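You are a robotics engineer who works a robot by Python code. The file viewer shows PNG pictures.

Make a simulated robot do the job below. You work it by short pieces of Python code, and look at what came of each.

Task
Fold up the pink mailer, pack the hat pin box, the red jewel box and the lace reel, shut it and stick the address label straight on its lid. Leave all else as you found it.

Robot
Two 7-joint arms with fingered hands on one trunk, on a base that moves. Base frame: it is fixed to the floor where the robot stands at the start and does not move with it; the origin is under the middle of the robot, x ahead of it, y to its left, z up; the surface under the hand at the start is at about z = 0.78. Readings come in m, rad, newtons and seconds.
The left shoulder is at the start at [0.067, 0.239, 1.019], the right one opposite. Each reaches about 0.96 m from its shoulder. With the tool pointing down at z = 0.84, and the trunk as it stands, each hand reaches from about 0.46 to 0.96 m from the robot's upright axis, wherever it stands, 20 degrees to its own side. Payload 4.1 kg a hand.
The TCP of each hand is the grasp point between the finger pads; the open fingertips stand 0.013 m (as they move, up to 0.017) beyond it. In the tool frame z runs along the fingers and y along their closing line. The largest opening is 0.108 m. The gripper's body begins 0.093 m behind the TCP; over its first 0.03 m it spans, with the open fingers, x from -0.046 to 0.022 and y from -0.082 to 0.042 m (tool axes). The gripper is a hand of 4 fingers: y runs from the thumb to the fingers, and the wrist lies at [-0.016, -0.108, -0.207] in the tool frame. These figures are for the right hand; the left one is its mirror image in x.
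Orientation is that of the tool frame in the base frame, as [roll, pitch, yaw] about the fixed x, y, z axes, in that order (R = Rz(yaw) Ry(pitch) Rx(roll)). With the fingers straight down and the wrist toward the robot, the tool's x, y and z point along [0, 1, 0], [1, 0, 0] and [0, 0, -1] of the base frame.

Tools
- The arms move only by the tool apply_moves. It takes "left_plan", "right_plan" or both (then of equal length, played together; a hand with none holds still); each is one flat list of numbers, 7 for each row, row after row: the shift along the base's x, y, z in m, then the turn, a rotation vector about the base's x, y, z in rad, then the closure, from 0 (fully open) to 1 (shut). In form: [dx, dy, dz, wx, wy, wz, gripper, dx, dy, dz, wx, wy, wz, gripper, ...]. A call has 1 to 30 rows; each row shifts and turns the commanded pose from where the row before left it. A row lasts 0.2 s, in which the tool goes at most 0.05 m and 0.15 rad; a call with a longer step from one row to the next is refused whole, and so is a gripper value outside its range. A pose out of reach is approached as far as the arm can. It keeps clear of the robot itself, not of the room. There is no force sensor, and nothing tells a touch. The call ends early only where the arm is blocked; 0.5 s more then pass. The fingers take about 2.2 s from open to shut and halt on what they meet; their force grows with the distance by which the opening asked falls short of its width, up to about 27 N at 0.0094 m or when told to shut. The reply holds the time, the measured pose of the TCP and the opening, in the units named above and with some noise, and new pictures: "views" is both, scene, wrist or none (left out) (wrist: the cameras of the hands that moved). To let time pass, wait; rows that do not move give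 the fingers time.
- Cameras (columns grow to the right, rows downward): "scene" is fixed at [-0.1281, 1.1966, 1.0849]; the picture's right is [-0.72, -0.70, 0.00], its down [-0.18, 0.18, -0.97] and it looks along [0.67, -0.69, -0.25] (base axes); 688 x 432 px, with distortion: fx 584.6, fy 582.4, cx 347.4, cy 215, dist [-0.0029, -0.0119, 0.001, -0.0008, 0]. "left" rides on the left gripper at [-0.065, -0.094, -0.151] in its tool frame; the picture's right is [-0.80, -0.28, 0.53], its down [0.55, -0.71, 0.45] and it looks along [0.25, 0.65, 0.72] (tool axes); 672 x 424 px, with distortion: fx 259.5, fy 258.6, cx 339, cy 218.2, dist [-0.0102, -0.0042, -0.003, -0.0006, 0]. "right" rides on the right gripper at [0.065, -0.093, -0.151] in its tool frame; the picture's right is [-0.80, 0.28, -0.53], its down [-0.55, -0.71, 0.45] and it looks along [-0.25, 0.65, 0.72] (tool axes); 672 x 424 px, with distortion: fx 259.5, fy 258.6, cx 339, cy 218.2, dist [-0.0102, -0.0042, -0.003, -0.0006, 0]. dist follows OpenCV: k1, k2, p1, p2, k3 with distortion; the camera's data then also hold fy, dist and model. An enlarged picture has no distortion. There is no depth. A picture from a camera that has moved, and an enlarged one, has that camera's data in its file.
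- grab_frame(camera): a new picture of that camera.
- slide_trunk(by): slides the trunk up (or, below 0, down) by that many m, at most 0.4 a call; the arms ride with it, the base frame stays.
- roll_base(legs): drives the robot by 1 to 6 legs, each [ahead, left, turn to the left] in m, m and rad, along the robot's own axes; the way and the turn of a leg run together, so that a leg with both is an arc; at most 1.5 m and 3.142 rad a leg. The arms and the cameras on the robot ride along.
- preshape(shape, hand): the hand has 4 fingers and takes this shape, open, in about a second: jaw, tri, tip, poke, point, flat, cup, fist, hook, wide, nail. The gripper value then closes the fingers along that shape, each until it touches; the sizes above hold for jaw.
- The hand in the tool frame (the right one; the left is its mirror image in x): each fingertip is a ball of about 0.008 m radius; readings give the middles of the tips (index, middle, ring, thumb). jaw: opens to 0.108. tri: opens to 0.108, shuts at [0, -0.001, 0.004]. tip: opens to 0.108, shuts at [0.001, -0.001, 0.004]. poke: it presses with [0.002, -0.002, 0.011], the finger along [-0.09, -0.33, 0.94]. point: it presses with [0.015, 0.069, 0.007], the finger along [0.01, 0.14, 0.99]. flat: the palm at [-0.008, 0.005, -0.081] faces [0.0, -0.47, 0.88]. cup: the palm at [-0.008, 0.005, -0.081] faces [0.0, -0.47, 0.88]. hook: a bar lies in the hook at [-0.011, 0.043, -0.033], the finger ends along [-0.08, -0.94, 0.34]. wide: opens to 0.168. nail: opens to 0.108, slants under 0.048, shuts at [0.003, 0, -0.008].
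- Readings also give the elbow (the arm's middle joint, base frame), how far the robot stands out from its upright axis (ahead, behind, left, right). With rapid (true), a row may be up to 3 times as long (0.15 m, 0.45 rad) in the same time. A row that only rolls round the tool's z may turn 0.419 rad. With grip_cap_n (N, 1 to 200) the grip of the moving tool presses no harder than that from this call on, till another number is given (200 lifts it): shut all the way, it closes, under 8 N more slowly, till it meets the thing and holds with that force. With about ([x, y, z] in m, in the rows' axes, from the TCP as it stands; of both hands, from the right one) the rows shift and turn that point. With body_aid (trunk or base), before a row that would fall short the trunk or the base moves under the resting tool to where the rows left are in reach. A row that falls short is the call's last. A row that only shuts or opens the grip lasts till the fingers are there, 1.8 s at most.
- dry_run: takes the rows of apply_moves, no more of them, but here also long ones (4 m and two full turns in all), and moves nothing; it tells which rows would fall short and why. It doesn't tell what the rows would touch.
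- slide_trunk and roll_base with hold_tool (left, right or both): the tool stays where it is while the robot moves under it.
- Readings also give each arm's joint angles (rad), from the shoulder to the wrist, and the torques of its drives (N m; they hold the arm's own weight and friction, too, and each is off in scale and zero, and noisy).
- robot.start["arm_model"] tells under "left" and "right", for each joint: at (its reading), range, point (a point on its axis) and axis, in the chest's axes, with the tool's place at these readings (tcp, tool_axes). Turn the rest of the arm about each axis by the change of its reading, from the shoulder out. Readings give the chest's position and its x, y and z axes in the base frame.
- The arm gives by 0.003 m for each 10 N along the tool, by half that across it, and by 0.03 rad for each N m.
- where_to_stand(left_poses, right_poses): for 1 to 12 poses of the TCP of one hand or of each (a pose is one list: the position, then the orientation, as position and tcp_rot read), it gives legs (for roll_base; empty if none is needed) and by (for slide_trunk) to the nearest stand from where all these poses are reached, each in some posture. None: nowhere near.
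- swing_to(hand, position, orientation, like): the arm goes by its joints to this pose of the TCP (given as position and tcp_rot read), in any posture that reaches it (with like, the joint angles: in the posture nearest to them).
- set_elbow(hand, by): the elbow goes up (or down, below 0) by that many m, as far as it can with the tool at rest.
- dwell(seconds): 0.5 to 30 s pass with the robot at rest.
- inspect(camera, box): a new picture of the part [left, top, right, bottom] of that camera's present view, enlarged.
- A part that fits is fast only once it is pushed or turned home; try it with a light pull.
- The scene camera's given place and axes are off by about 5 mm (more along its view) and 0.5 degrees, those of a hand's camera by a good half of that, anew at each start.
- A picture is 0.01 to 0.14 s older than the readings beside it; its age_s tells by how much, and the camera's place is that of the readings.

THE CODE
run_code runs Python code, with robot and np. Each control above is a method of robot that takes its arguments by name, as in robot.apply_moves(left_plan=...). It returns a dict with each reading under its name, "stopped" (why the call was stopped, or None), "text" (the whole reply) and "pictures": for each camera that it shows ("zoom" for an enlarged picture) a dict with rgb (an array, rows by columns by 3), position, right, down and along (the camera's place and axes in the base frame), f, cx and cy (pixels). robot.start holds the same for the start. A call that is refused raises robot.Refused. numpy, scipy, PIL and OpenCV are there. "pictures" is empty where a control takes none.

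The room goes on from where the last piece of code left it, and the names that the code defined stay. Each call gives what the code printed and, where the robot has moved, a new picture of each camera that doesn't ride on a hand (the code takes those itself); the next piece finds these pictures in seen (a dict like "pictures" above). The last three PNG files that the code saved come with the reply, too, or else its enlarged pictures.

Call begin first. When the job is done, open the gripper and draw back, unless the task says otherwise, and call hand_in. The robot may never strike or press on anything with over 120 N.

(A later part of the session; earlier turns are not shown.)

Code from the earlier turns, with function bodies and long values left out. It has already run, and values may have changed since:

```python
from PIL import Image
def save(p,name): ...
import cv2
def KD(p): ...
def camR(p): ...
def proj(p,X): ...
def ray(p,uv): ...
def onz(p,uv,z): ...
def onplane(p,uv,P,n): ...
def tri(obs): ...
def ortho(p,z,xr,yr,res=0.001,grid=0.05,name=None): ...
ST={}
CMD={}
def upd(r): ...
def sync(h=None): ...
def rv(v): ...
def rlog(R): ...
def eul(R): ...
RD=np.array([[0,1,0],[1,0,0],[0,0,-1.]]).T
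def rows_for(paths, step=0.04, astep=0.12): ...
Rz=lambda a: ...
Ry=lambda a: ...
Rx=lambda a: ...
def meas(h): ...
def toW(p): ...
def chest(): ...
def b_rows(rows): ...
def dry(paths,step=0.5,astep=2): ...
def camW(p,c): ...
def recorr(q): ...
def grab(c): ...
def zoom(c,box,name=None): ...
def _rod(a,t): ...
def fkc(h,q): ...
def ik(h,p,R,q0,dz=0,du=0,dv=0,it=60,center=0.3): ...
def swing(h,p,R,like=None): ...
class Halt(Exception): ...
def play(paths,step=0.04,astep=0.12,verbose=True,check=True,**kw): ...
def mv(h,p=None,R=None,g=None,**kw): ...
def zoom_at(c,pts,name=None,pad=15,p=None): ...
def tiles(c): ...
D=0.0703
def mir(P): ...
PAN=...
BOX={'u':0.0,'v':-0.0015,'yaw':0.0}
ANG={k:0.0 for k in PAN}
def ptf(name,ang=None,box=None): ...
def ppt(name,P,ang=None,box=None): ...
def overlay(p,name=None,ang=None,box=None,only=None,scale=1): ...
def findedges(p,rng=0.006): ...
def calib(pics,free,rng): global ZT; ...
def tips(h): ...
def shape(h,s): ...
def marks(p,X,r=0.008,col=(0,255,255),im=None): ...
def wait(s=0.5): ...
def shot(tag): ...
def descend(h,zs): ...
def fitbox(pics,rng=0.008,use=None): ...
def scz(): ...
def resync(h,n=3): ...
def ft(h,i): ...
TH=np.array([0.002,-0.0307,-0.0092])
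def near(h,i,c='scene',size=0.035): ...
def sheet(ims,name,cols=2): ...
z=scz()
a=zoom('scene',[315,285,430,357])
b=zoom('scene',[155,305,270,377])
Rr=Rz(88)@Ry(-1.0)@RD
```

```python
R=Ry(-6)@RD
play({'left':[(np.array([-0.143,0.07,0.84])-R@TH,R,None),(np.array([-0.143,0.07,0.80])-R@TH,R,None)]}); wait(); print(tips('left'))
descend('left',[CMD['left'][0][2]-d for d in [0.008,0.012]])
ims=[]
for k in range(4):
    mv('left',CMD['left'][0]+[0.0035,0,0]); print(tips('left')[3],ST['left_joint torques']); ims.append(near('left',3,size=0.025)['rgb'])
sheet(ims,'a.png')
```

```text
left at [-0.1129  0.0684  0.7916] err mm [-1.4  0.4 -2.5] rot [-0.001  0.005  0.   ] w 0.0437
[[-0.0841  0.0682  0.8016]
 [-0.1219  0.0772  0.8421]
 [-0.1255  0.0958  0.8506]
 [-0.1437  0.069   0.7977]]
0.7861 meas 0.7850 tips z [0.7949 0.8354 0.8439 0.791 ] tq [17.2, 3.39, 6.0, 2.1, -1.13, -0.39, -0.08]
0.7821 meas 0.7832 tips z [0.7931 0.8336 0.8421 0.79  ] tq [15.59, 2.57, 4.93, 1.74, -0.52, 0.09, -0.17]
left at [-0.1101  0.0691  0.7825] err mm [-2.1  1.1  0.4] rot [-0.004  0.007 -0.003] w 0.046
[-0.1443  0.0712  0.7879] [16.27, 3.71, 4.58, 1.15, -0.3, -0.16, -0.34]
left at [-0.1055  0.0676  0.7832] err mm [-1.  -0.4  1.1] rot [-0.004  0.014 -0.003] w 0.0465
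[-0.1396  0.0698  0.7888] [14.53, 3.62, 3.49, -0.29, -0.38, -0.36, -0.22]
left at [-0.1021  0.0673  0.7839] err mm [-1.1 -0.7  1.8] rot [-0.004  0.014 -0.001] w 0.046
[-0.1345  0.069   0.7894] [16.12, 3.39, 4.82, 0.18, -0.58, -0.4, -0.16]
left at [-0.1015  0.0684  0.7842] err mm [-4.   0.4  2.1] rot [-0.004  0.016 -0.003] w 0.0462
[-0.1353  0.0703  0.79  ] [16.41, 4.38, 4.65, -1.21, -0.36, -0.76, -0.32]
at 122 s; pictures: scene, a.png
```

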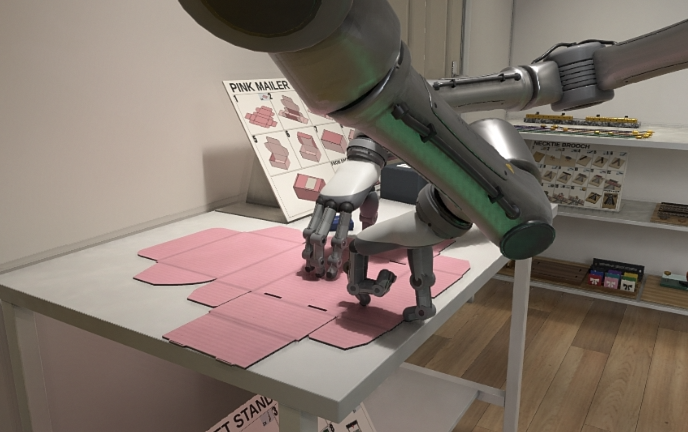

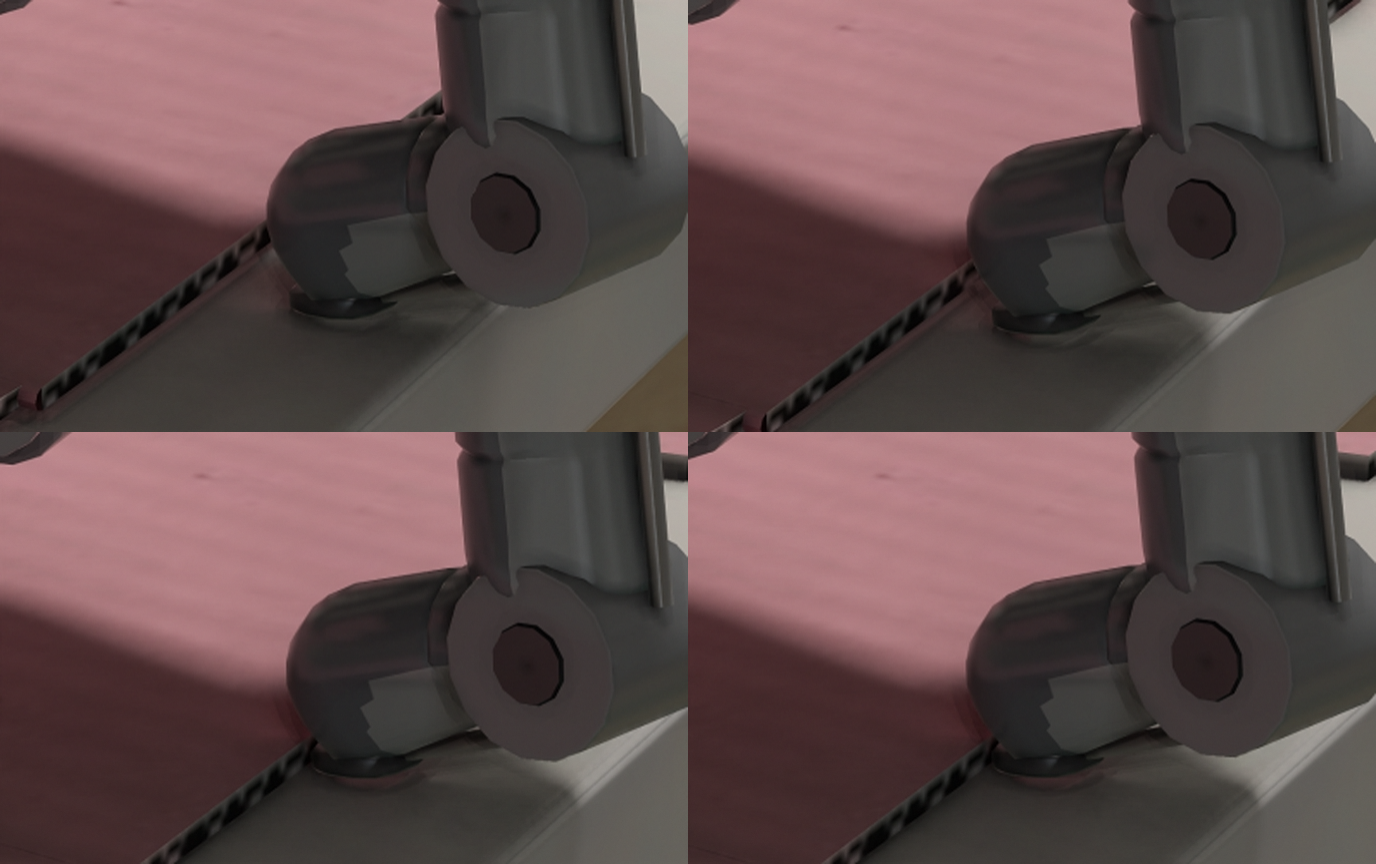

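```python
ims=[]
for d in [(0.0,0,0.004),(0.0,0,0.003),(0.0005,0,0.004),(0.001,0,0.005)]:
    mv('left',CMD['left'][0]+d,step=0.002); print(tips('left')[3],ST['left_joint torques']); ims.append(near('left',3,size=0.025)['rgb'])
sheet(ims,'a.png')
```

```text
left at [-0.0998  0.0697  0.7834] err mm [-2.3  1.7 -2.7] rot [-0.003  0.014 -0.001] w 0.0473
[-0.1319  0.0719  0.7895] [17.17, 3.49, 5.79, -0.12, -0.97, -0.68, 0.02]
left at [-0.1     0.0706  0.7855] err mm [-2.5  2.6 -3.6] rot [-0.     0.008  0.   ] w 0.0443
[-0.1304  0.0713  0.7914] [20.15, 3.96, 7.94, 0.82, -1.68, -0.73, -0.04]
left at [-0.0997  0.0698  0.7877] err mm [-2.7  1.8 -5.4] rot [-0.001  0.005  0.   ] w 0.0453
[-0.1311  0.0719  0.7936] [19.57, 4.23, 7.67, 1.0, -1.59, -0.62, -0.06]
left at [-0.0973  0.0688  0.7953] err mm [-1.3  0.8 -2.8] rot [-0.001  0.003  0.   ] w 0.0433
[-0.1256  0.0695  0.8025] [18.51, 4.24, 6.75, 2.41, -1.12, -0.32, -0.01]
at 126 s; pictures: scene, a.png
```

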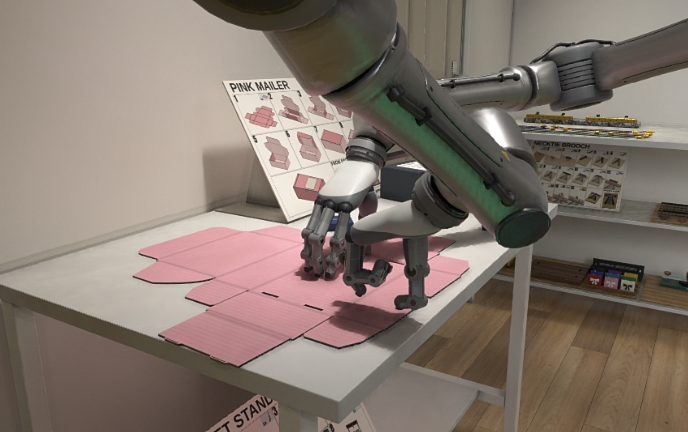

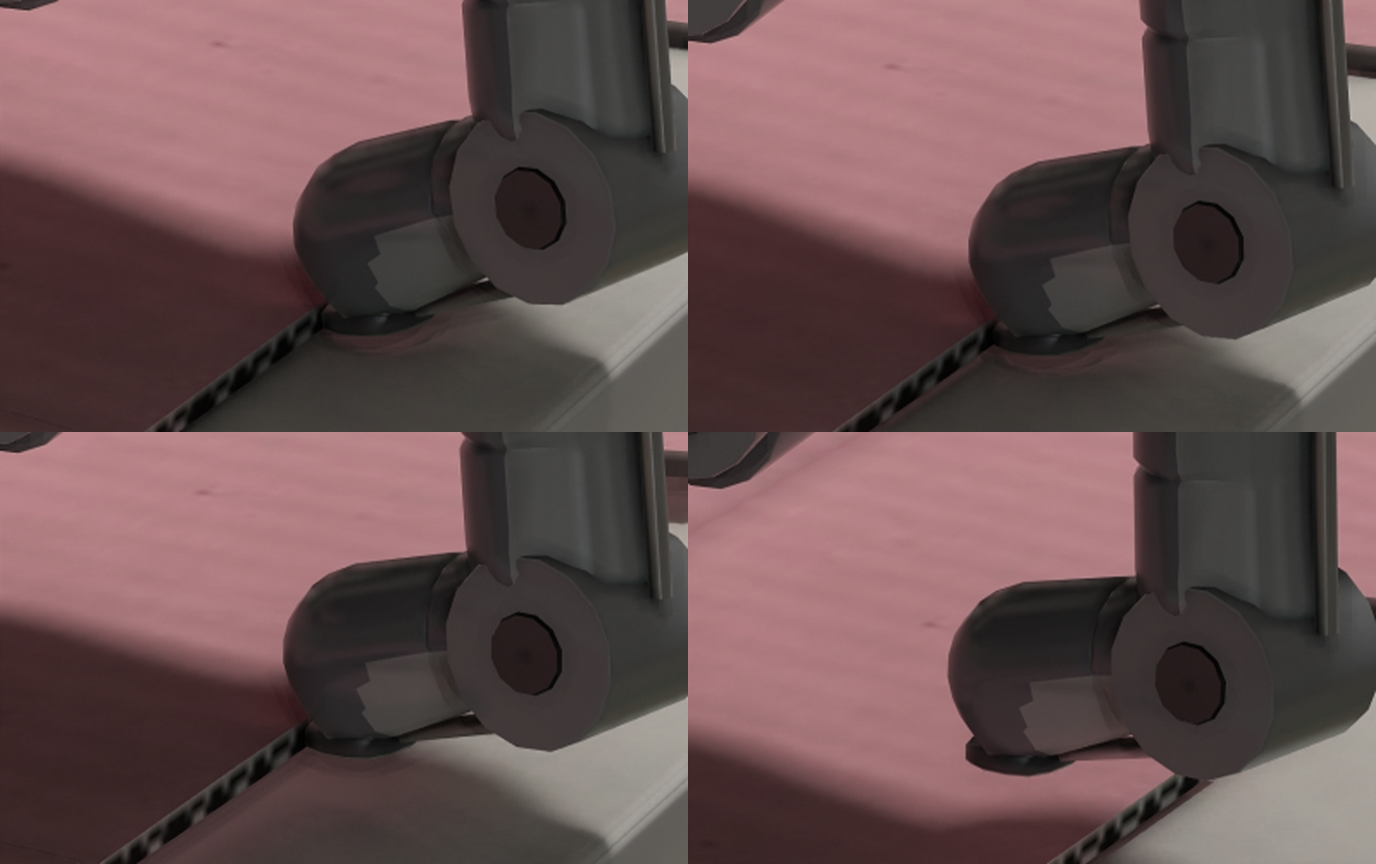

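```python
mv('left',[-0.06,0.2,0.95],RD)
def refit(name=None):
    z=scz(); 
    for r_ in (0.022,0.012,0.006): fitbox(z,r_)
    if name: sheet([overlay(z[0]),overlay(z[1])],name)
refit()
mv('right',CMD['right'][0]+[-0.015,0,0],step=0.004); print(tips('right'))
BOX['u']-=0.007; refit('a.png')
```

```text
left at [-0.0615  0.2016  0.9437] err mm [-1.5  1.6 -6.3] rot [-0.003 -0.002 -0.001] w 0.0445
111 med 0.44410767769749304 {'u': np.float64(0.012396086170634951), 'v': np.float64(-0.003239035986302229), 'yaw': np.float64(-2.7613326338746575)}
108 med 0.3332909046136123 {'u': np.float64(0.01236068518103988), 'v': np.float64(-0.0030313328457617166), 'yaw': np.float64(-2.7893971468464858)}
108 med 0.2661753524835493 {'u': np.float64(0.012309706883094858), 'v': np.float64(-0.0029779531067038443), 'yaw': np.float64(-2.793081323836251)}
right at [ 0.0092 -0.0494  0.7938] err mm [4.2 0.6 7.8] rot [ 0.008 -0.016  0.004] w 0.1031
[[ 0.0026  0.0106  0.7909]
 [ 0.0215  0.0128  0.7913]
 [ 0.0392  0.0117  0.7944]
 [ 0.0154 -0.1101  0.7913]]
113 med 0.373837836979039 {'u': np.float64(0.010688425667142306), 'v': np.float64(-0.002787198759024885), 'yaw': np.float64(-2.8723283010126575)}
110 med 0.25729202858738776 {'u': np.float64(0.010589408078016263), 'v': np.float64(-0.002657443858616345), 'yaw': np.float64(-2.8875149888126215)}
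106 med 0.2803250649544946 {'u': np.float64(0.010617681404801025), 'v': np.float64(-0.0026646282808452564), 'yaw': np.float64(-2.8801300808530557)}
at 129 s; pictures: scene, a.png
```

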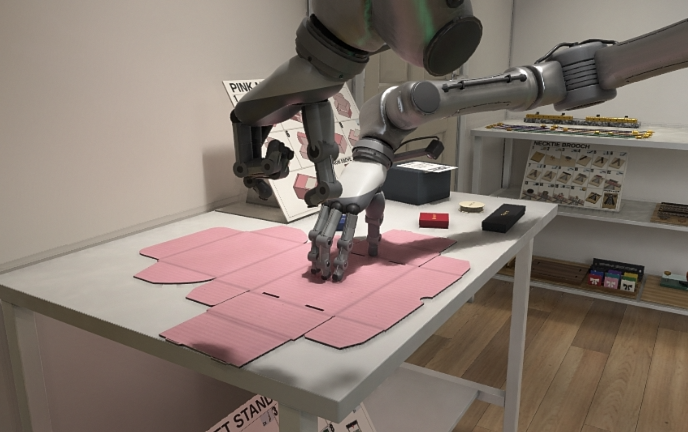

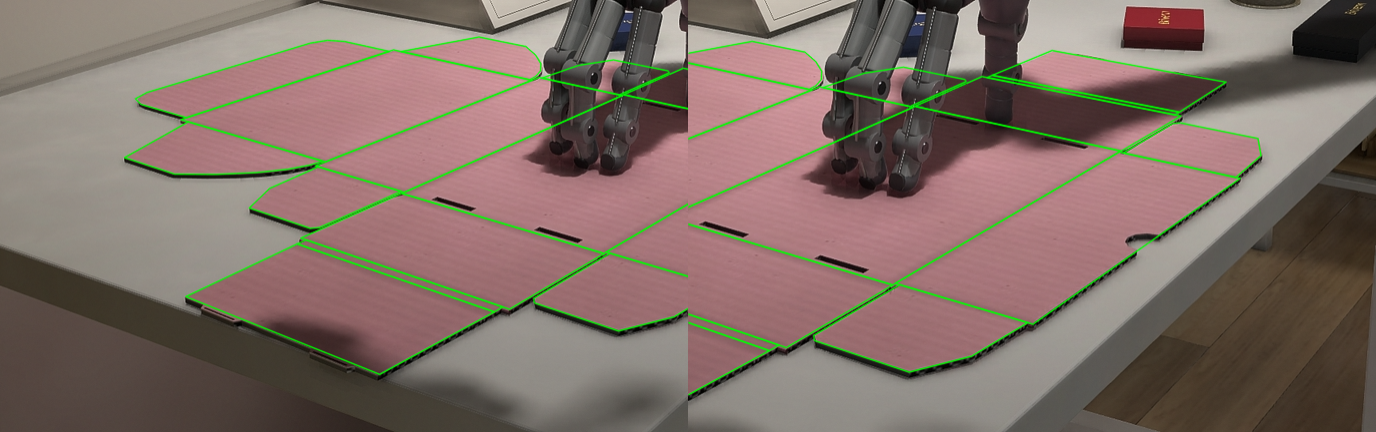

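```python
def goto(tg,tol=0.0012,n=2,**kw):
    # tg {h:(p,R)} free-air move with correction from the readings
    play({h:[(p,R,None)] for h,(p,R) in tg.items()},verbose=False,**kw)
    tg={h:(CMD[h][0].copy(),CMD[h][1].copy()) for h in tg}
    for i in range(n):
        wait(); 
        if all(np.linalg.norm(meas(h)[0]-tg[h][0])<tol and np.linalg.norm(rlog(meas(h)[1]@tg[h][1].T))<0.012 for h in tg): break
        for h in tg: sync(h)
        play({h:[(p,R,None)] for h,(p,R) in tg.items()},verbose=False)
    for h in tg: print(h,'at',meas(h)[0],'err',np.round((meas(h)[0]-tg[h][0])*1e3,1))
mv('right',CMD['right'][0]+[0,0,0.06],verbose=False)
shape('left','poke'); shape('right','poke'); wait(1)
RL=Rz(-20)@RD; RR=Rz(20)@RD
print(ST['left_fingertips'][0],ST['right_fingertips'][0])
pl=ppt('base',[(0.085,0.215)])[0]; pr=ppt('base',[(0.085,-0.215)])[0]; print(pl,pr)
play({'left':[(np.r_[pl[:2],0.86],RL,0)],'right':[(np.r_[pr[:2],0.86],RR,0)]})
goto({'left':(np.r_[pl[:2],0.80]-RL@ft('left',0),RL),'right':(np.r_[pr[:2],0.80]-RR@ft('right',0),RR)})
print(tips('left')[0],tips('right')[0]); save(grab('right'),'a.png')
```

```text
[-0.0033, -0.0013, 0.0024] [0.0036, -0.0005, 0.0037]
[0.1063 0.2078 0.7835] [ 0.0847 -0.2217  0.7835]
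left at [0.105  0.2091 0.8565] err mm [-1.3  1.3 -3.5] rot [-0.001  0.009  0.001] w 0.0
right at [ 0.0852 -0.2212  0.8587] err mm [ 0.5  0.5 -1.3] rot [0.007 0.001 0.001] w 0.0
left at [0.1088 0.2095 0.8031] err [ 0.2 -0.9  0.7]
right at [ 0.0867 -0.2251  0.803 ] err [ 0.3 -0.3 -0.7]
[0.1065 0.2068 0.8007] [ 0.085  -0.2219  0.7993]
at 140 s; pictures: scene, a.png
```

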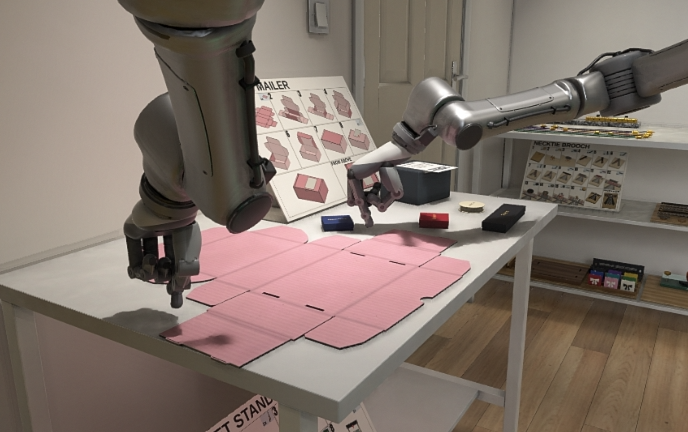

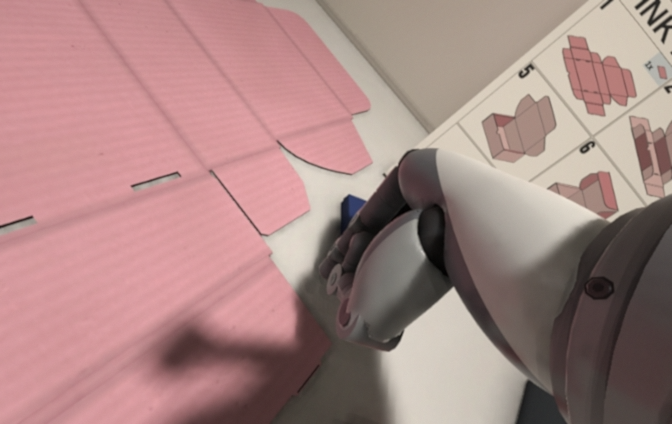

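```python
def tipgo(d,**kw):
    # d {h:(idx,[points],R or None)}
    return play({h:[(np.array(P)-(CMD[h][1] if R is None else R)@(ft(h,i) if np.isscalar(i) else i),R,None) for P in Ps] for h,(i,Ps,R) in d.items()},**kw)
tipgo({'left':(0,[[0.102,0.208,0.7878]],None),'right':(0,[[0.081,-0.221,0.7878]],None)},step=0.006); print(tips('left')[0],tips('right')[0])
tipgo({'left':(0,[[0.034,0.212,0.7878]],None),'right':(0,[[0.034,-0.218,0.7878]],None)},step=0.006); print(tips('left')[0],tips('right')[0])
play({h:[(CMD[h][0]+[0.006,0,0.0],None,None),(CMD[h][0]+[0.006,0,0.10],None,None)] for h in CMD})
BOX.update(u=-0.038,yaw=0); refit('a.png')
```

```text
left at [0.1048 0.211  0.7924] err mm [0.4 0.4 2.2] rot [-0.002 -0.005  0.002] w 0.0
right at [ 0.0842 -0.2244  0.7918] err mm [ 1.5 -0.2  0.3] rot [-0.004 -0.006  0.004] w 0.0
[0.1024 0.2084 0.79  ] [ 0.0825 -0.2212  0.7881]
left at [0.0357 0.2157 0.7914] err mm [-0.6  1.   1.2] rot [-0.003 -0.007  0.002] w 0.0
right at [ 0.0362 -0.2203  0.7924] err mm [0.5 0.9 0.9] rot [-0.004 -0.006  0.004] w 0.0
[0.0344 0.214  0.7885] [ 0.038  -0.2181  0.7888]
left at [0.0416 0.2162 0.8913] err mm [-0.8  1.6  1.1] rot [-0.004 -0.006  0.002] w 0.0
right at [ 0.0443 -0.2216  0.8898] err mm [ 2.6 -0.4 -1.7] rot [-0.007 -0.001  0.003] w 0.0
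111 med 0.4520415504623276 {'u': np.float64(-0.031994478015828325), 'v': np.float64(-0.004722565729625202), 'yaw': np.float64(0.6266871309158024)}
110 med 0.3033759079087637 {'u': np.float64(-0.03192884265755882), 'v': np.float64(-0.004736892550452351), 'yaw': np.float64(0.6299937525290107)}
111 med 0.3121560102052033 {'u': np.float64(-0.03194132285983846), 'v': np.float64(-0.004714204438393932), 'yaw': np.float64(0.6363609034375654)}
at 145 s; pictures: scene, a.png
```

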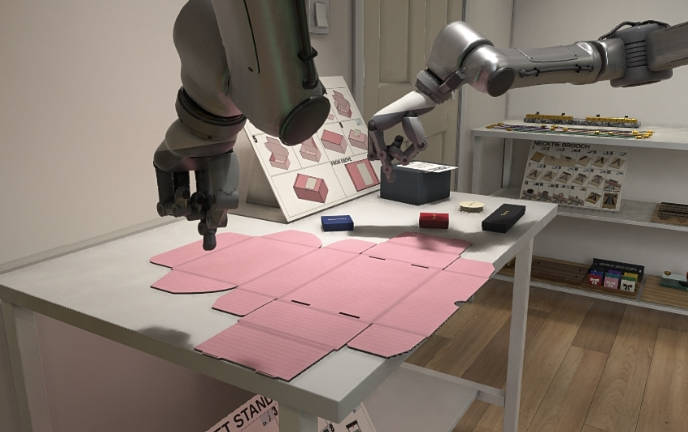

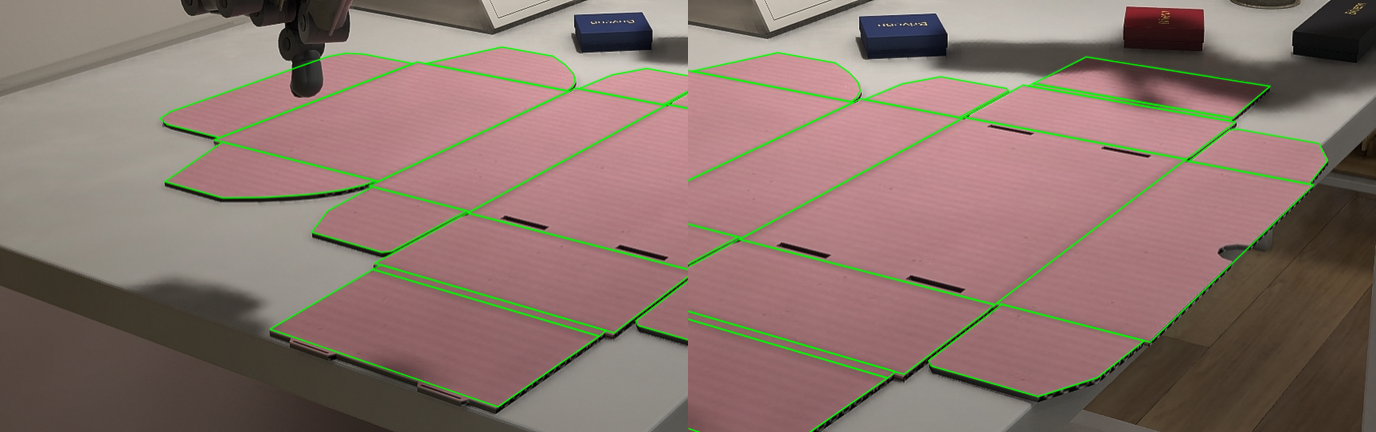

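```python
def nrm(v): v=np.array(v,float); return v/np.linalg.norm(v)
def tipsR(h):  # readings in right-hand convention
    return np.array(ST[h+'_fingertips'])*([-1,1,1] if h=='left' else [1,1,1])
def nomtips(s,g=0):
    cur=[[-0.010,-0.004,-0.054],[-0.027,-0.008,-0.062]]
    w=0.108*(1-g)/2+0.0075
    if s=='jaw': return np.array([[0.009,w,0.004],[-0.010,w,0.004],[-0.028,w,0.0],[0.001-0.008*(1-g),-w,0.002]])
    if s=='tri': return np.array([[0.009,w,0.004],[-0.010,w,0.004],cur[1],[0.001-0.008*(1-g),-w,0.002]])
    if s=='tip': return np.array([[0.001,w,0.004]]+cur+[[0.001-0.008*(1-g),-w,0.003]])
    if s=='nail': return np.array([[0.001,w,-0.007]]+cur+[[-0.001,-w,-0.009]])
    if s=='poke': return np.array([[0.003,0,0.0035],[-0.010,-0.004,-0.051],[-0.0265,-0.008,-0.060],[0.006,-0.003,-0.043]])
    if s=='point': return np.array([[0.015,0.068,0.0],[-0.010,-0.007,-0.060],[-0.027,-0.011,-0.068],[0.011,0.0345,-0.029]])
    if s=='flat': return np.array([[0.013,0.104,-0.027],[-0.012,0.114,-0.021],[-0.036,0.105,-0.026],[0.014,0.054,-0.030]])
    if s=='wide':
        w=0.168*(1-g)/2+0.0075; z=0.004-0.024*max(0,(w-0.0615)/0.03)**1.5
        return np.array([[0.008,w,z],[-0.010,w,z],[-0.027,w,z-0.003],[-0.009,-w+0.002,z+0.002]])
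    if s=='fist': return np.array([[0.008,0.011,-0.017],[-0.011,-0.008,-0.062],[-0.028,-0.01,-0.067],[0.009,0.019,-0.030]])
def chain(base,tip,d,L,sgn):
    d=nrm(d); dip=tip-np.array([0,d[0],d[1]])*L[2]; v=(dip-base)[1:]; l=np.linalg.norm(v); l2=min(l,L[0]+L[1]-1e-6)
    a=(L[0]**2-L[1]**2+l2*l2)/(2*l2); hh=np.sqrt(max(L[0]**2-a*a,0)); e=v/l; n=np.array([e[1],-e[0]])*sgn
    pip=np.r_[base[0]*0.45+tip[0]*0.55,base[1:]+a*e*l/l2+hh*n]; return [base,pip,dip,tip]
def handmodel(h,s=None,g=None):
    T=tipsR(h) if s is None else nomtips(s,g or 0); s=s or ST[h+'_shape']; S=[]
    for i,x in enumerate([0.011,-0.012,-0.035]):
        t=T[i]
        if t[2]<-0.04 : d=(-0.25,-0.95)
        elif s in('jaw','tri','tip','wide'): f=np.clip((0.062-t[1])/0.056,-0.3,1); d=(-0.2-0.6*f,0.98-0.38*max(f,0))
        else: d={'nail':(-0.88,0.47),'poke':(-0.33,0.94),'point':(0.14,0.99),'flat':(0.7,0.7),'cup':(0.7,0.7),'hook':(-0.94,0.34),'fist':(-0.95,0.1)}[s]
        C=chain(np.array([x,0.037,-0.090]),t,d,(0.052,0.030,0.017),1)
        for k,(r0,r1) in enumerate([(0.010,0.010),(0.009,0.009),(0.0085,0.008)]):
            for f in np.linspace(0,1,[5,4,3][k])[1:]: S.append((*(C[k]*(1-f)+C[k+1]*f),r0*(1-f)+r1*f,i+(0.0 if (k==2 and f==1) else 0.5)))
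    t=T[3]
    if s in('jaw','tri','tip','wide'): f=np.clip((0.061+t[1])/0.056,-0.6,1); d=(-0.26+0.76*f,0.97-0.12*abs(f)) if f>=0 else (-0.26+1.1*f,0.97+0.85*f)
    else: d={'nail':(0.94,0.33),'poke':(0.75,-0.66),'point':(1,0),'flat':(0.8,0.6),'cup':(0.8,0.6),'hook':(0.5,0.5),'fist':(1,0)}[s]
    C=chain(np.array([0.0,-0.031,-0.097]),t,d,(0.045,0.035,0.0235),-1)
    for k,(r0,r1) in enumerate([(0.016,0.012),(0.009,0.0095),(0.0085,0.008)]):
        for f in np.linspace(0,1,[5,4,4][k])[1:]: S.append((*(C[k]*(1-f)+C[k+1]*f),r0*(1-f)+r1*f,3+(0.0 if (k==2 and f==1) else 0.5)))
    for f in np.linspace(0,1,5):
        for x in (-0.034,-0.013,0.008): S.append((x,0.028-0.085*f,-0.093-0.045*f,0.017+0.003*f,4))
    for f in np.linspace(0,1,4): S.append((-0.016,-0.066-0.042*f,-0.152-0.055*f,0.034+0.01*f,5))
    S.append((0.065,-0.098,-0.158,0.022,6)); S.append((0.04,-0.10,-0.18,0.015,6))
    S=np.array(S)
    if h=='left': S[:,0]*=-1
    return S
PART={0:'index tip',0.5:'index',1:'middle tip',1.5:'middle',2:'ring tip',2.5:'ring',3:'thumb tip',3.5:'thumb',4:'palm',5:'wrist',6:'camera'}
def placed(S,p,R): o=S.copy(); o[:,:3]=p+S[:,:3]@R.T; return o
def now(h): return placed(handmodel(h),*meas(h))
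def pdist(name,X,ang=None,box=None):
    R,t=ptf(name,ang,box); L=(X-t)@R; P=np.array(PAN[name][2]); Q=np.roll(P,-1,0); E=Q-P
    w=L[:,None,:2]-P[None]; tt=np.clip((w*E).sum(2)/(E*E).sum(1),0,1); d=np.linalg.norm(w-tt[...,None]*E,axis=2).min(1)
    cr=E[None,:,0]*w[...,1]-E[None,:,1]*w[...,0]; ins=(cr>=-1e-7).all(1)|(cr<=1e-7).all(1); d[ins]=0
    return np.hypot(d,L[:,2]+0.0016)-0.0016
def clear(S,ang=None,box=None,lim=0.008,skip=()):
    out=[]
    for k in PAN:
        if k in skip: continue
        d=pdist(k,S[:,:3],ang,box)-S[:,3]
        for part in sorted(set(S[d<lim,4])): out.append('%s~%s %.0f'%(k,PART[part],1e3*d[S[:,4]==part].min()))
    dd=np.linalg.norm(np.maximum(np.c_[-0.154-S[:,0],S[:,1]-0.256,S[:,2]-0.780],0),axis=1)-S[:,3]; i=dd.argmin()
    if dd[i]<lim: out.append('table~%s %.0f'%(PART[S[i,4]],dd[i]*1e3))
    return out
def hh(A,B):
    d=np.linalg.norm(A[:,None,:3]-B[None,:,:3],axis=2)-A[:,None,3]-B[None,:,3]; i,j=np.unravel_index(d.argmin(),d.shape); return '%s~%s %.0f'%(PART[A[i,4]],PART[B[j,4]],d[i,j]*1e3)
def drawS(p,S,im=None,col=(0,255,255)):
    im=p['rgb'].copy() if im is None else im
    for s in S: im=marks(p,s[:3],s[3],col,im)
    return im
z=zoom('scene',[100,30,480,270]); im=drawS(z,now('left')); Image.fromarray(cv2.resize(drawS(z,now('right'),im),None,fx=1.5,fy=1.5)).save('a.png')
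```

```text
at 145 s; pictures: a.png
```

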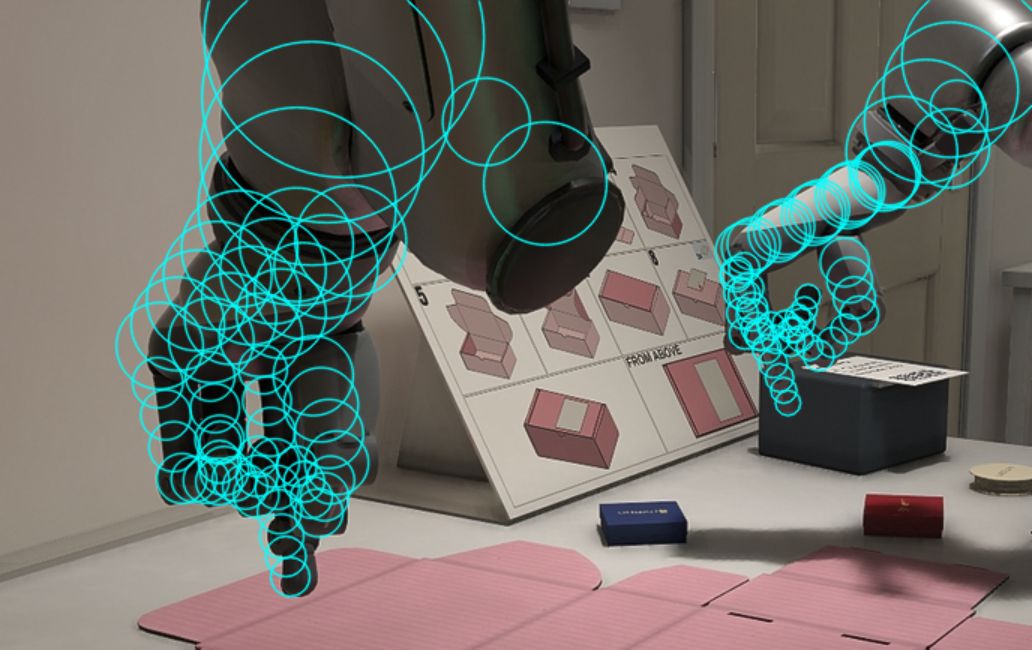

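```python
def A(**k): a=dict(ANG); a.update(k); return a
SN_L=handmodel('left','nail',0.58); SJ_R=handmodel('right','jaw',0)
Rr=Rz(88)@Ry(-1.0)@RD; pr=np.array([0.0,-0.075,0.795])
def fw(th,v=0.072,rho=0.063,off=0.008):
    P=ppt('F',[(-D-rho,v,-0.0032-off)],A(F=th))[0]
    R=Rz(np.interp(th,[0,60,130],[-30,-15,-10]))@Ry(np.interp(th,[0,30,90,130],[-30,-25,0,5]))@RD
    return P-R@TH,R
q=ST['left_joint angles']
for th in [-3,0,15,30,60,90,110,130]:
    p,R=fw(th); S=placed(SN_L,p,R); q,e,m,el=ik('left',p,R,q)
    print(th,p,clear(S,A(F=max(th,0))),hh(S,placed(SJ_R,pr,Rr)),np.round(q,2),round(e,3),round(m,2),el)
```

```text
-3 [-0.1394  0.0485  0.7764] ['F~index tip 6', 'F~thumb tip 3', 'F~thumb 3', 'table~thumb tip 3'] index~index 96 [ 0.43  0.82 -1.27  2.19 -0.51 -0.89  1.36] 0.0 0.33 [-0.4065  0.4794  0.8991]
0 [-0.14    0.0485  0.7797] ['F~thumb tip -0', 'F~thumb 1', 'table~thumb tip 4'] index~index 96 [ 0.33  0.76 -1.16  2.2  -0.45 -0.87  1.2 ] 0.0 0.31 [-0.4345  0.4678  0.8737]
15 [-0.139   0.0501  0.795 ] ['F~thumb tip -0', 'F~thumb 3', 'table~thumb tip 7'] index~index 96 [ 0.31  0.7  -1.1   2.27 -0.36 -1.02  1.08] 0.0 0.25 [-0.4369  0.4494  0.8578]
30 [-0.1339  0.0519  0.8097] ['F~thumb tip -0', 'F~thumb 4'] index~index 92 [ 0.29  0.61 -1.02  2.31 -0.28 -1.17  0.98] 0.0 0.21 [-0.4371  0.4234  0.8397]
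60 [-0.1126  0.0559  0.8294] ['F~thumb tip -0', 'F~thumb 6'] index~index 73 [ 0.49  0.55 -0.98  2.31  0.01 -1.54  1.01] 0.0 0.2 [-0.3643  0.3933  0.8597]
90 [-0.0833  0.0576  0.8358] ['F~thumb tip -0', 'F~thumb 7'] index~index 53 [ 1.    0.79 -1.32  2.25  0.49 -1.44  1.45] 0.0 0.27 [-0.2494  0.4318  1.0271]
110 [-0.0613  0.0587  0.834 ] ['F~thumb tip -0', 'F~thumb 7'] index~index 51 [ 1.12  0.81 -1.4   2.17  0.59 -1.36  1.5 ] 0.0 0.34 [-0.2318  0.4263  1.0649]
130 [-0.041   0.0597  0.8247] ['F~thumb tip -0', 'F~thumb 7'] index~ring 40 [ 1.15  0.79 -1.41  2.08  0.67 -1.32  1.48] 0.0 0.43 [-0.2246  0.4172  1.0707]
at 145 s; pictures: none, as the robot has not moved
```

```python
shape('right','jaw'); shape('left','nail'); mv('left',g=0.58,verbose=False)
goto({'right':(pr+[0,0,0.015],Rr)})
descend('right',[0.796,0.785])
p,R=fw(-4)
goto({'left':(p+[-0.03,0.01,0.08],R)}); print(toW(ST['left_elbow']),ST['left_joint angles'])
goto({'left':(p+[-0.025,0.0,0.002],R)}); print(toW(ST['left_elbow']),ST['left_joint angles'],tips('left'))
print(clear(now('left')))
```

```text
right at [-0.0004 -0.0748  0.8097] err [-0.4  0.2 -0.3]
0.7960 meas 0.7964 tips z [0.7938 0.7932 0.7977 0.7932] tq [21.83, 7.63, 9.65, 2.87, -0.7, 0.86, -0.04]
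0.7850 meas 0.7925 tips z [0.7906 0.7915 0.7948 0.7898] tq [13.72, 6.73, 3.71, 1.09, -0.87, -0.44, -0.3]
left at [-0.1685  0.0585  0.8555] err [ 0.7 -0.   0.2]
[-0.2883  0.4946  1.0608] [1.023, 0.998, -1.861, 2.433, -0.531, -1.199, 1.815]
left at [-0.166   0.0477  0.776 ] err [-1.8 -0.8 -1.3]
[-0.2925  0.4747  1.0045] [0.915, 0.897, -1.878, 2.231, -0.656, -1.148, 1.878] [[-0.1471  0.0364  0.7982]
 [-0.186   0.0717  0.8179]
 [-0.1845  0.0897  0.8238]
 [-0.1924  0.065   0.7676]]
['F~index tip 7']
at 163 s; pictures: scene
```

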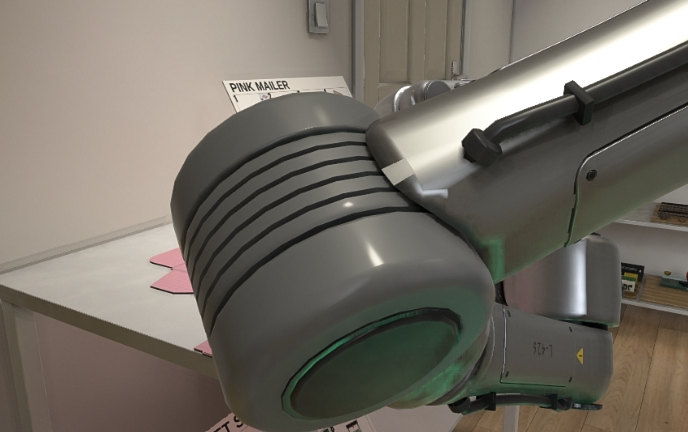

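```python
upd(robot.set_elbow(hand='left',by=0.15)); print(toW(ST['left_elbow']),ST['left_joint angles'],meas('left')[0])
goto({'left':(p+[-0.001,0.0,0.0],R)},step=0.01); print(tips('left'),clear(now('left')))
z=zoom_at('left',tips('left')[[0,3]],pad=50); Image.fromarray(overlay(z)).save('a.png')
```

```text
[-0.1783  0.3438  1.143 ] [1.496, 0.616, -2.553, 2.229, -0.597, -1.477, 2.501] [-0.1657  0.0479  0.7761]
left at [-0.1409  0.0484  0.7753] err [-0.7 -0.1 -0. ]
[[-0.122   0.0372  0.7975]
 [-0.161   0.0723  0.8172]
 [-0.1596  0.0904  0.8231]
 [-0.1674  0.0657  0.7669]] ['F~index tip 6', 'F~thumb tip 5', 'F~thumb 5', 'table~thumb tip 5']
at 167 s; pictures: scene, a.png
```

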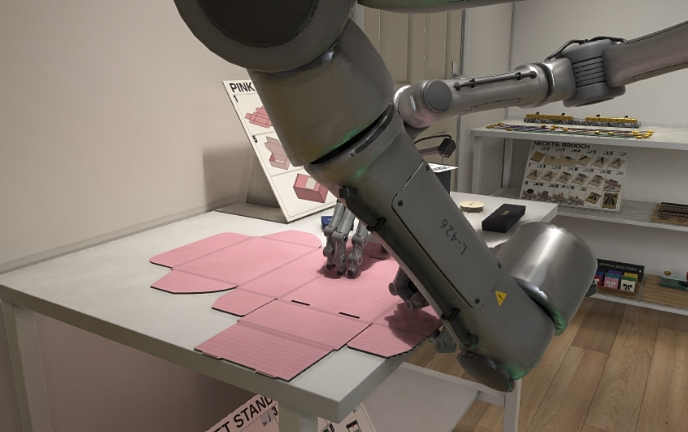

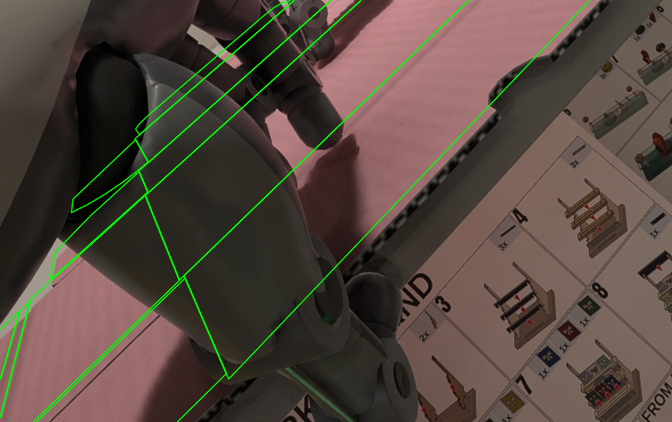

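```python
def arc(h,f,ths,**kw):
    return play({h:[(*f(t),None) for t in ths]},**kw)
print(ST['left_joint torques'])
arc('left',fw,[0,4,8,12,16],step=0.006); print(tips('left')[3],ST['left_joint torques'])
a=zoom_at('left',tips('left')[[0,3]],pad=80)
arc('left',fw,[20,25,30,35,40,45],step=0.008); print(tips('left')[3],ST['left_joint torques'])
b=zoom_at('left',tips('left')[[0,3]],pad=80); c=grab('right'); d=zoom('scene',[200,220,520,420])
sheet([a['rgb'],b['rgb'],overlay(c,ang=A(F=45)),overlay(d,ang=A(F=45))],'a.png')
```

```text
[17.15, 2.82, 4.47, 3.14, -0.84, -0.64, -0.14]
left at [-0.1384  0.0484  0.7955] err mm [ 0.5 -1.7 -0.5] rot [ 0.001  0.001 -0.002] w 0.0467
[-0.1667  0.0639  0.7891] [17.35, 3.64, 6.41, 3.34, -1.55, -0.6, 0.05]
left at [-0.1256  0.0553  0.8205] err mm [-0.8  1.6 -0.3] rot [-0.005 -0.003 -0.001] w 0.0467
[-0.1562  0.0672  0.8188] [19.18, 3.99, 7.97, 2.46, -1.88, -0.83, -0.07]
at 170 s; pictures: scene, a.png
```

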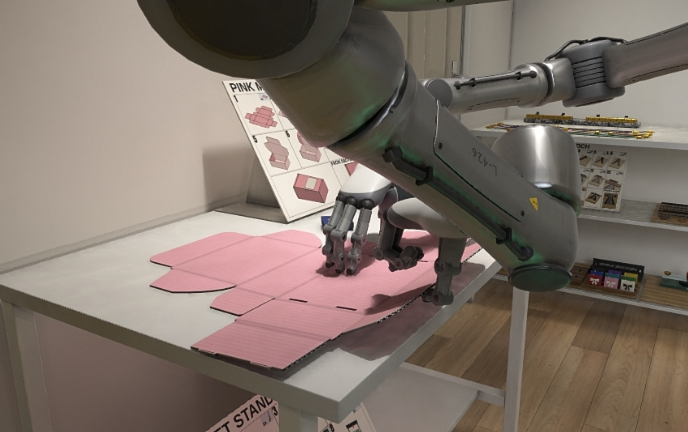

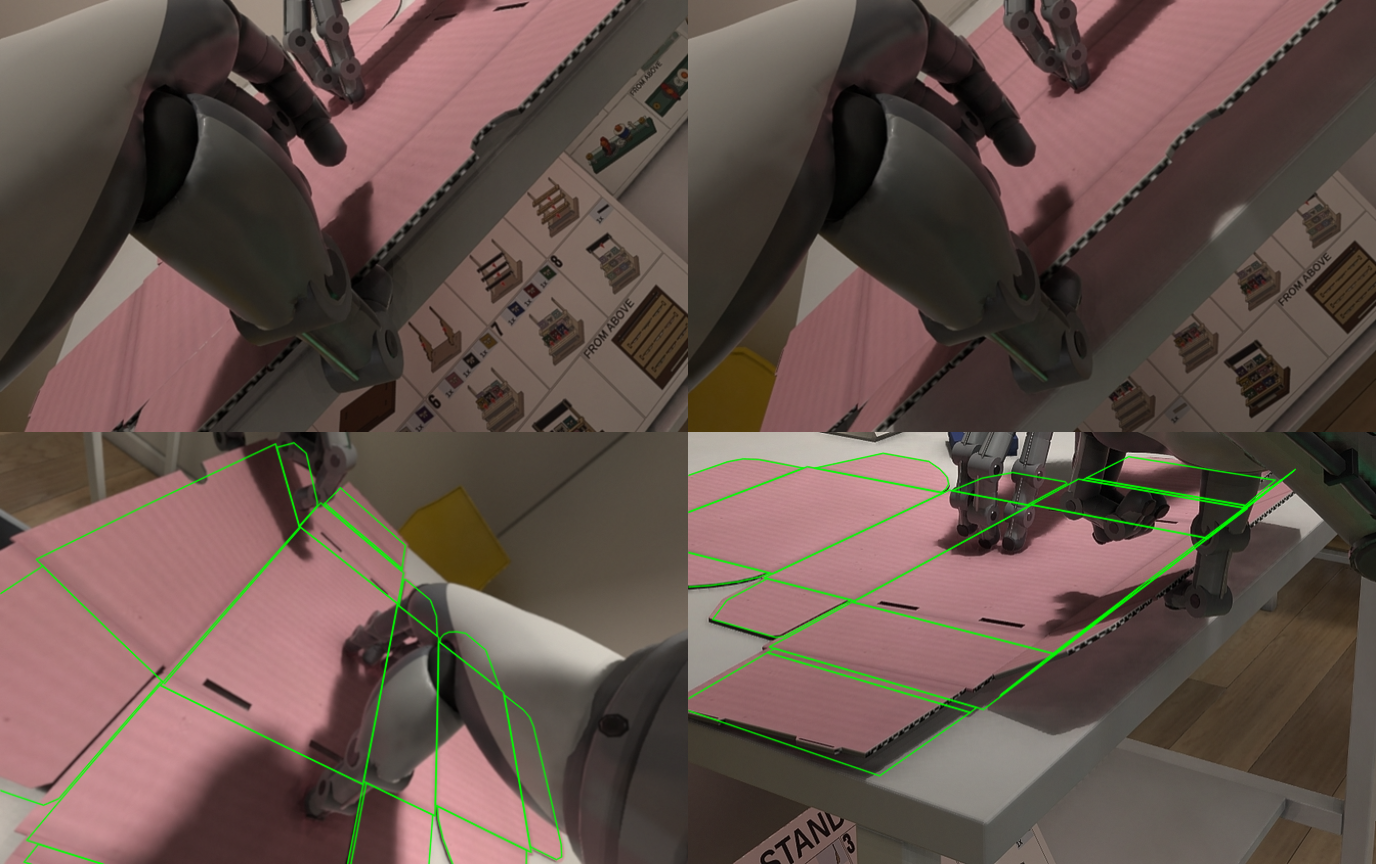

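```python
arc('left',fw,[35,25,15,5,0],step=0.008); wait(1)
c=grab('right'); d=zoom('scene',[200,220,520,420]); fitbox(scz(),0.008,use=[0,1,2,4,5,6,8,9,10,11,13,14,15,17])
sheet([overlay(c,ang=A(F=15)),overlay(d,ang=A(F=15))],'a.png'); print(tips('right'))
```

```text
left at [-0.1404  0.0479  0.7801] err mm [-0.4 -0.6  0.4] rot [ 0.004 -0.003 -0.005] w 0.0452
58 med 0.3110080537129463 {'u': np.float64(-0.03027534605668662), 'v': np.float64(-0.003400023831177098), 'yaw': np.float64(-0.03594378783221827)}
[[-0.0043 -0.0116  0.7908]
 [ 0.0146 -0.0114  0.7903]
 [ 0.0327 -0.0117  0.795 ]
 [ 0.0073 -0.1329  0.7895]]
at 173 s; pictures: scene, a.png
```

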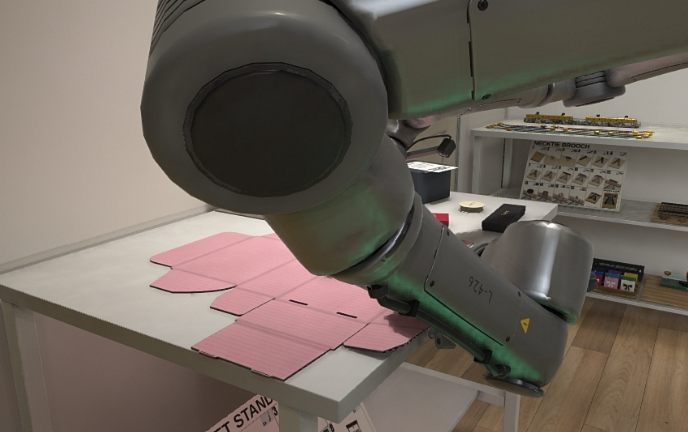

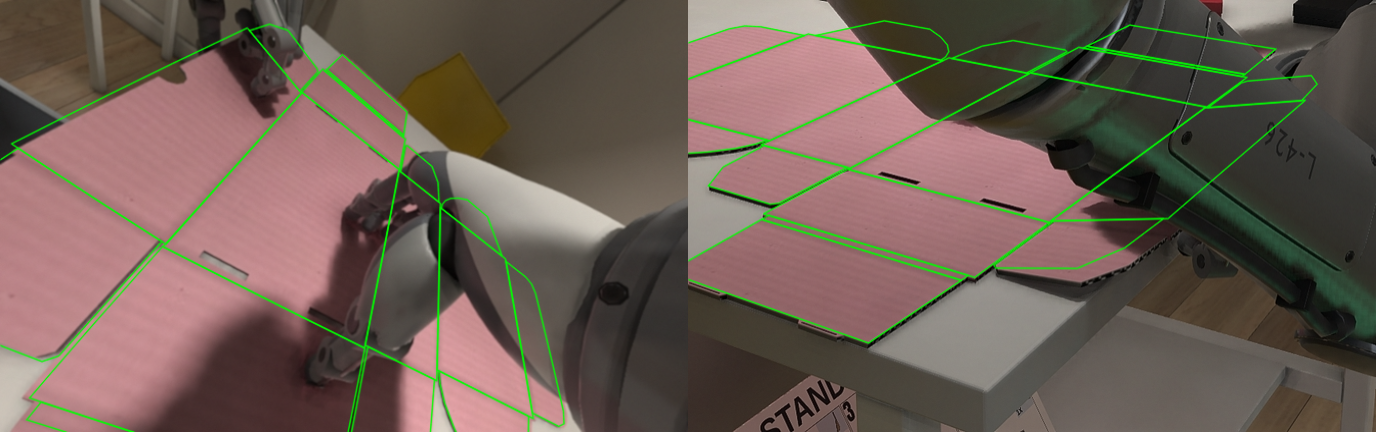

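```python
mv('right',CMD['right'][0]+[0,0,0.02],verbose=False); goto({'right':([-0.03,-0.075,0.806],Rr)}); descend('right',[0.795,0.784])
arc('left',fw,[5,10,20,30,40,50,60,70,80,90],step=0.008); print(tips('left')[3],ST['left_joint torques'])
c=grab('right'); d=zoom('scene',[200,190,520,390]); ims=[overlay(c,ang=A(F=90)),overlay(d,ang=A(F=90))]
arc('left',fw,[80,70,60,50,40],step=0.008); wait(1)
c=grab('right'); d=zoom('scene',[200,190,520,390]); ims+=[overlay(c,ang=A(F=60)),overlay(d,ang=A(F=60))]
sheet(ims,'a.png')
```

```text
right at [-0.0291 -0.0748  0.8061] err [0.9 0.2 0.1]
0.7950 meas 0.7959 tips z [0.7936 0.7937 0.7971 0.7929] tq [21.07, 7.42, 9.37, 3.18, -0.71, 0.94, -0.01]
0.7840 meas 0.7925 tips z [0.7906 0.7911 0.7945 0.7883] tq [12.24, 5.51, 2.86, 0.91, -0.54, -0.56, -0.25]
left at [-0.0817  0.0585  0.8351] err mm [-1.  -1.3 -0.7] rot [-0.002 -0.001 -0.005] w 0.0447
[-0.1102  0.0666  0.8442] [19.03, 3.99, 7.8, 0.27, -1.64, -0.26, -0.1]
left at [-0.126   0.0561  0.8179] err mm [-0.3  0.3  0.5] rot [-0.004  0.001 -0.001] w 0.0452
at 185 s; pictures: scene, a.png
```

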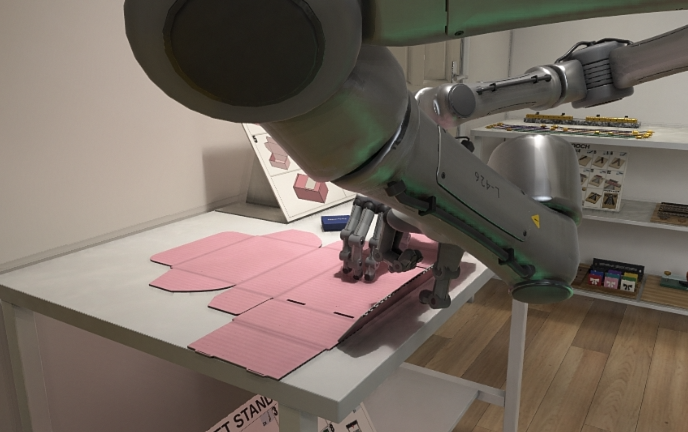

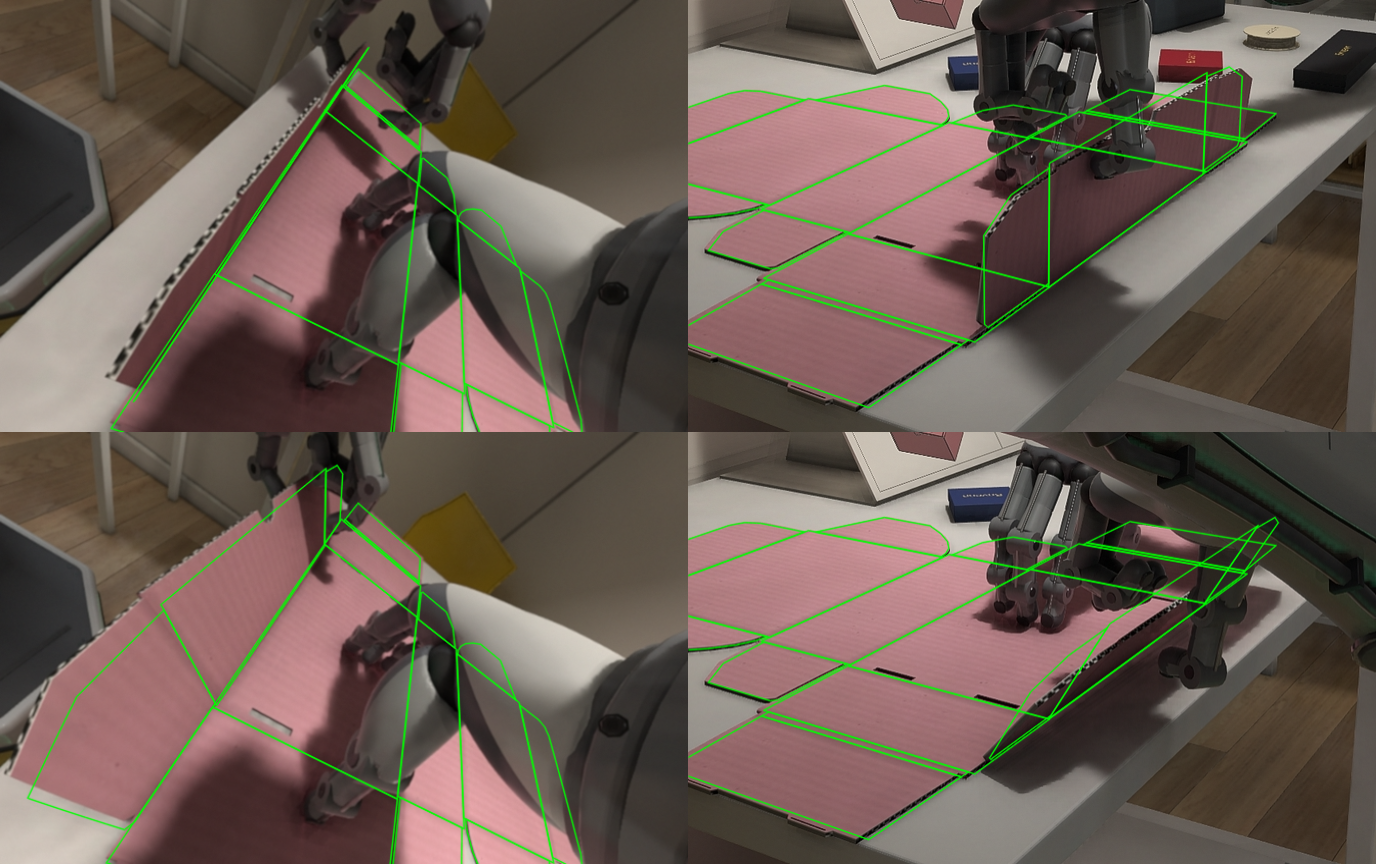

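```python
from scipy.optimize import minimize_scalar
def fitang(name,obs,rng=(-10,190),key=None):
    # obs: [(pic,panel,flatpoint,uv)]
    key=key or name
    f=lambda a: sum(np.sum((proj(p,ppt(k,[P],A(**{key:a})))[0]-uv)**2) for p,k,P,uv in obs)
    a=min(np.arange(*rng,1.0),key=f); return a,np.sqrt(f(a))
print(fitang('F',[(c,'F',(-0.1428,-0.105),np.array([143,161])*672/688)]))
mv('right',CMD['right'][0]+[0,0,0.02],verbose=False); goto({'right':([0.008,-0.075,0.806],Rr)}); descend('right',[0.795,0.784])
q=ST['left_joint angles']
for th in [130,140,150]:
    p,R=fw(th); S=placed(SN_L,p,R); print(th,clear(S,A(F=th)),hh(S,now('right')),clear(now('right'),A(F=th),skip=['base','SR','B']))
arc('left',fw,[50,60,70,80,90,100,110,120,130,140],step=0.008); print(tips('left')[3],ST['left_joint torques'])
c=grab('right'); d=zoom('scene',[200,190,520,390]); ims=[overlay(c,ang=A(F=140)),overlay(d,ang=A(F=140))]
arc('left',fw,[130,120,110,100,90,80,70],step=0.008); wait(1)
c=grab('right'); d=zoom('scene',[200,190,520,390]); ims+=[overlay(c,ang=A(F=90)),overlay(d,ang=A(F=90))]
sheet(ims,'a.png')
```

```text
(np.float64(54.0), np.float64(7.991516353097246))
right at [ 0.0077 -0.0761  0.8061] err [-0.3 -1.1  0.1]
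0.7950 meas 0.7962 tips z [0.7933 0.7917 0.797  0.7926] tq [21.27, 7.96, 9.22, 3.27, -0.74, 0.88, -0.02]
0.7840 meas 0.7924 tips z [0.7906 0.7907 0.7946 0.788 ] tq [14.61, 6.29, 3.0, 0.25, -1.17, -0.38, -0.22]
130 ['F~thumb tip -0', 'F~thumb 7'] index~ring 44 ['table~thumb tip -0']
140 ['F~thumb tip -0', 'F~thumb 6'] index~ring 40 ['table~thumb tip -0']
150 ['F~thumb tip -0', 'F~thumb 6'] index~ring 38 ['table~thumb tip -0']
left at [-0.0305  0.06    0.8196] err mm [-1.  -1.5  1.5] rot [-0.005 -0.002  0.002] w 0.0459
[-0.0595  0.0674  0.8312] [19.15, 4.21, 7.2, -1.59, -1.29, -0.52, -0.26]
left at [-0.1001  0.0576  0.8332] err mm [ 0.8 -1.3 -0. ] rot [-0.001 -0.005 -0.004] w 0.0458
at 198 s; pictures: scene, a.png
```

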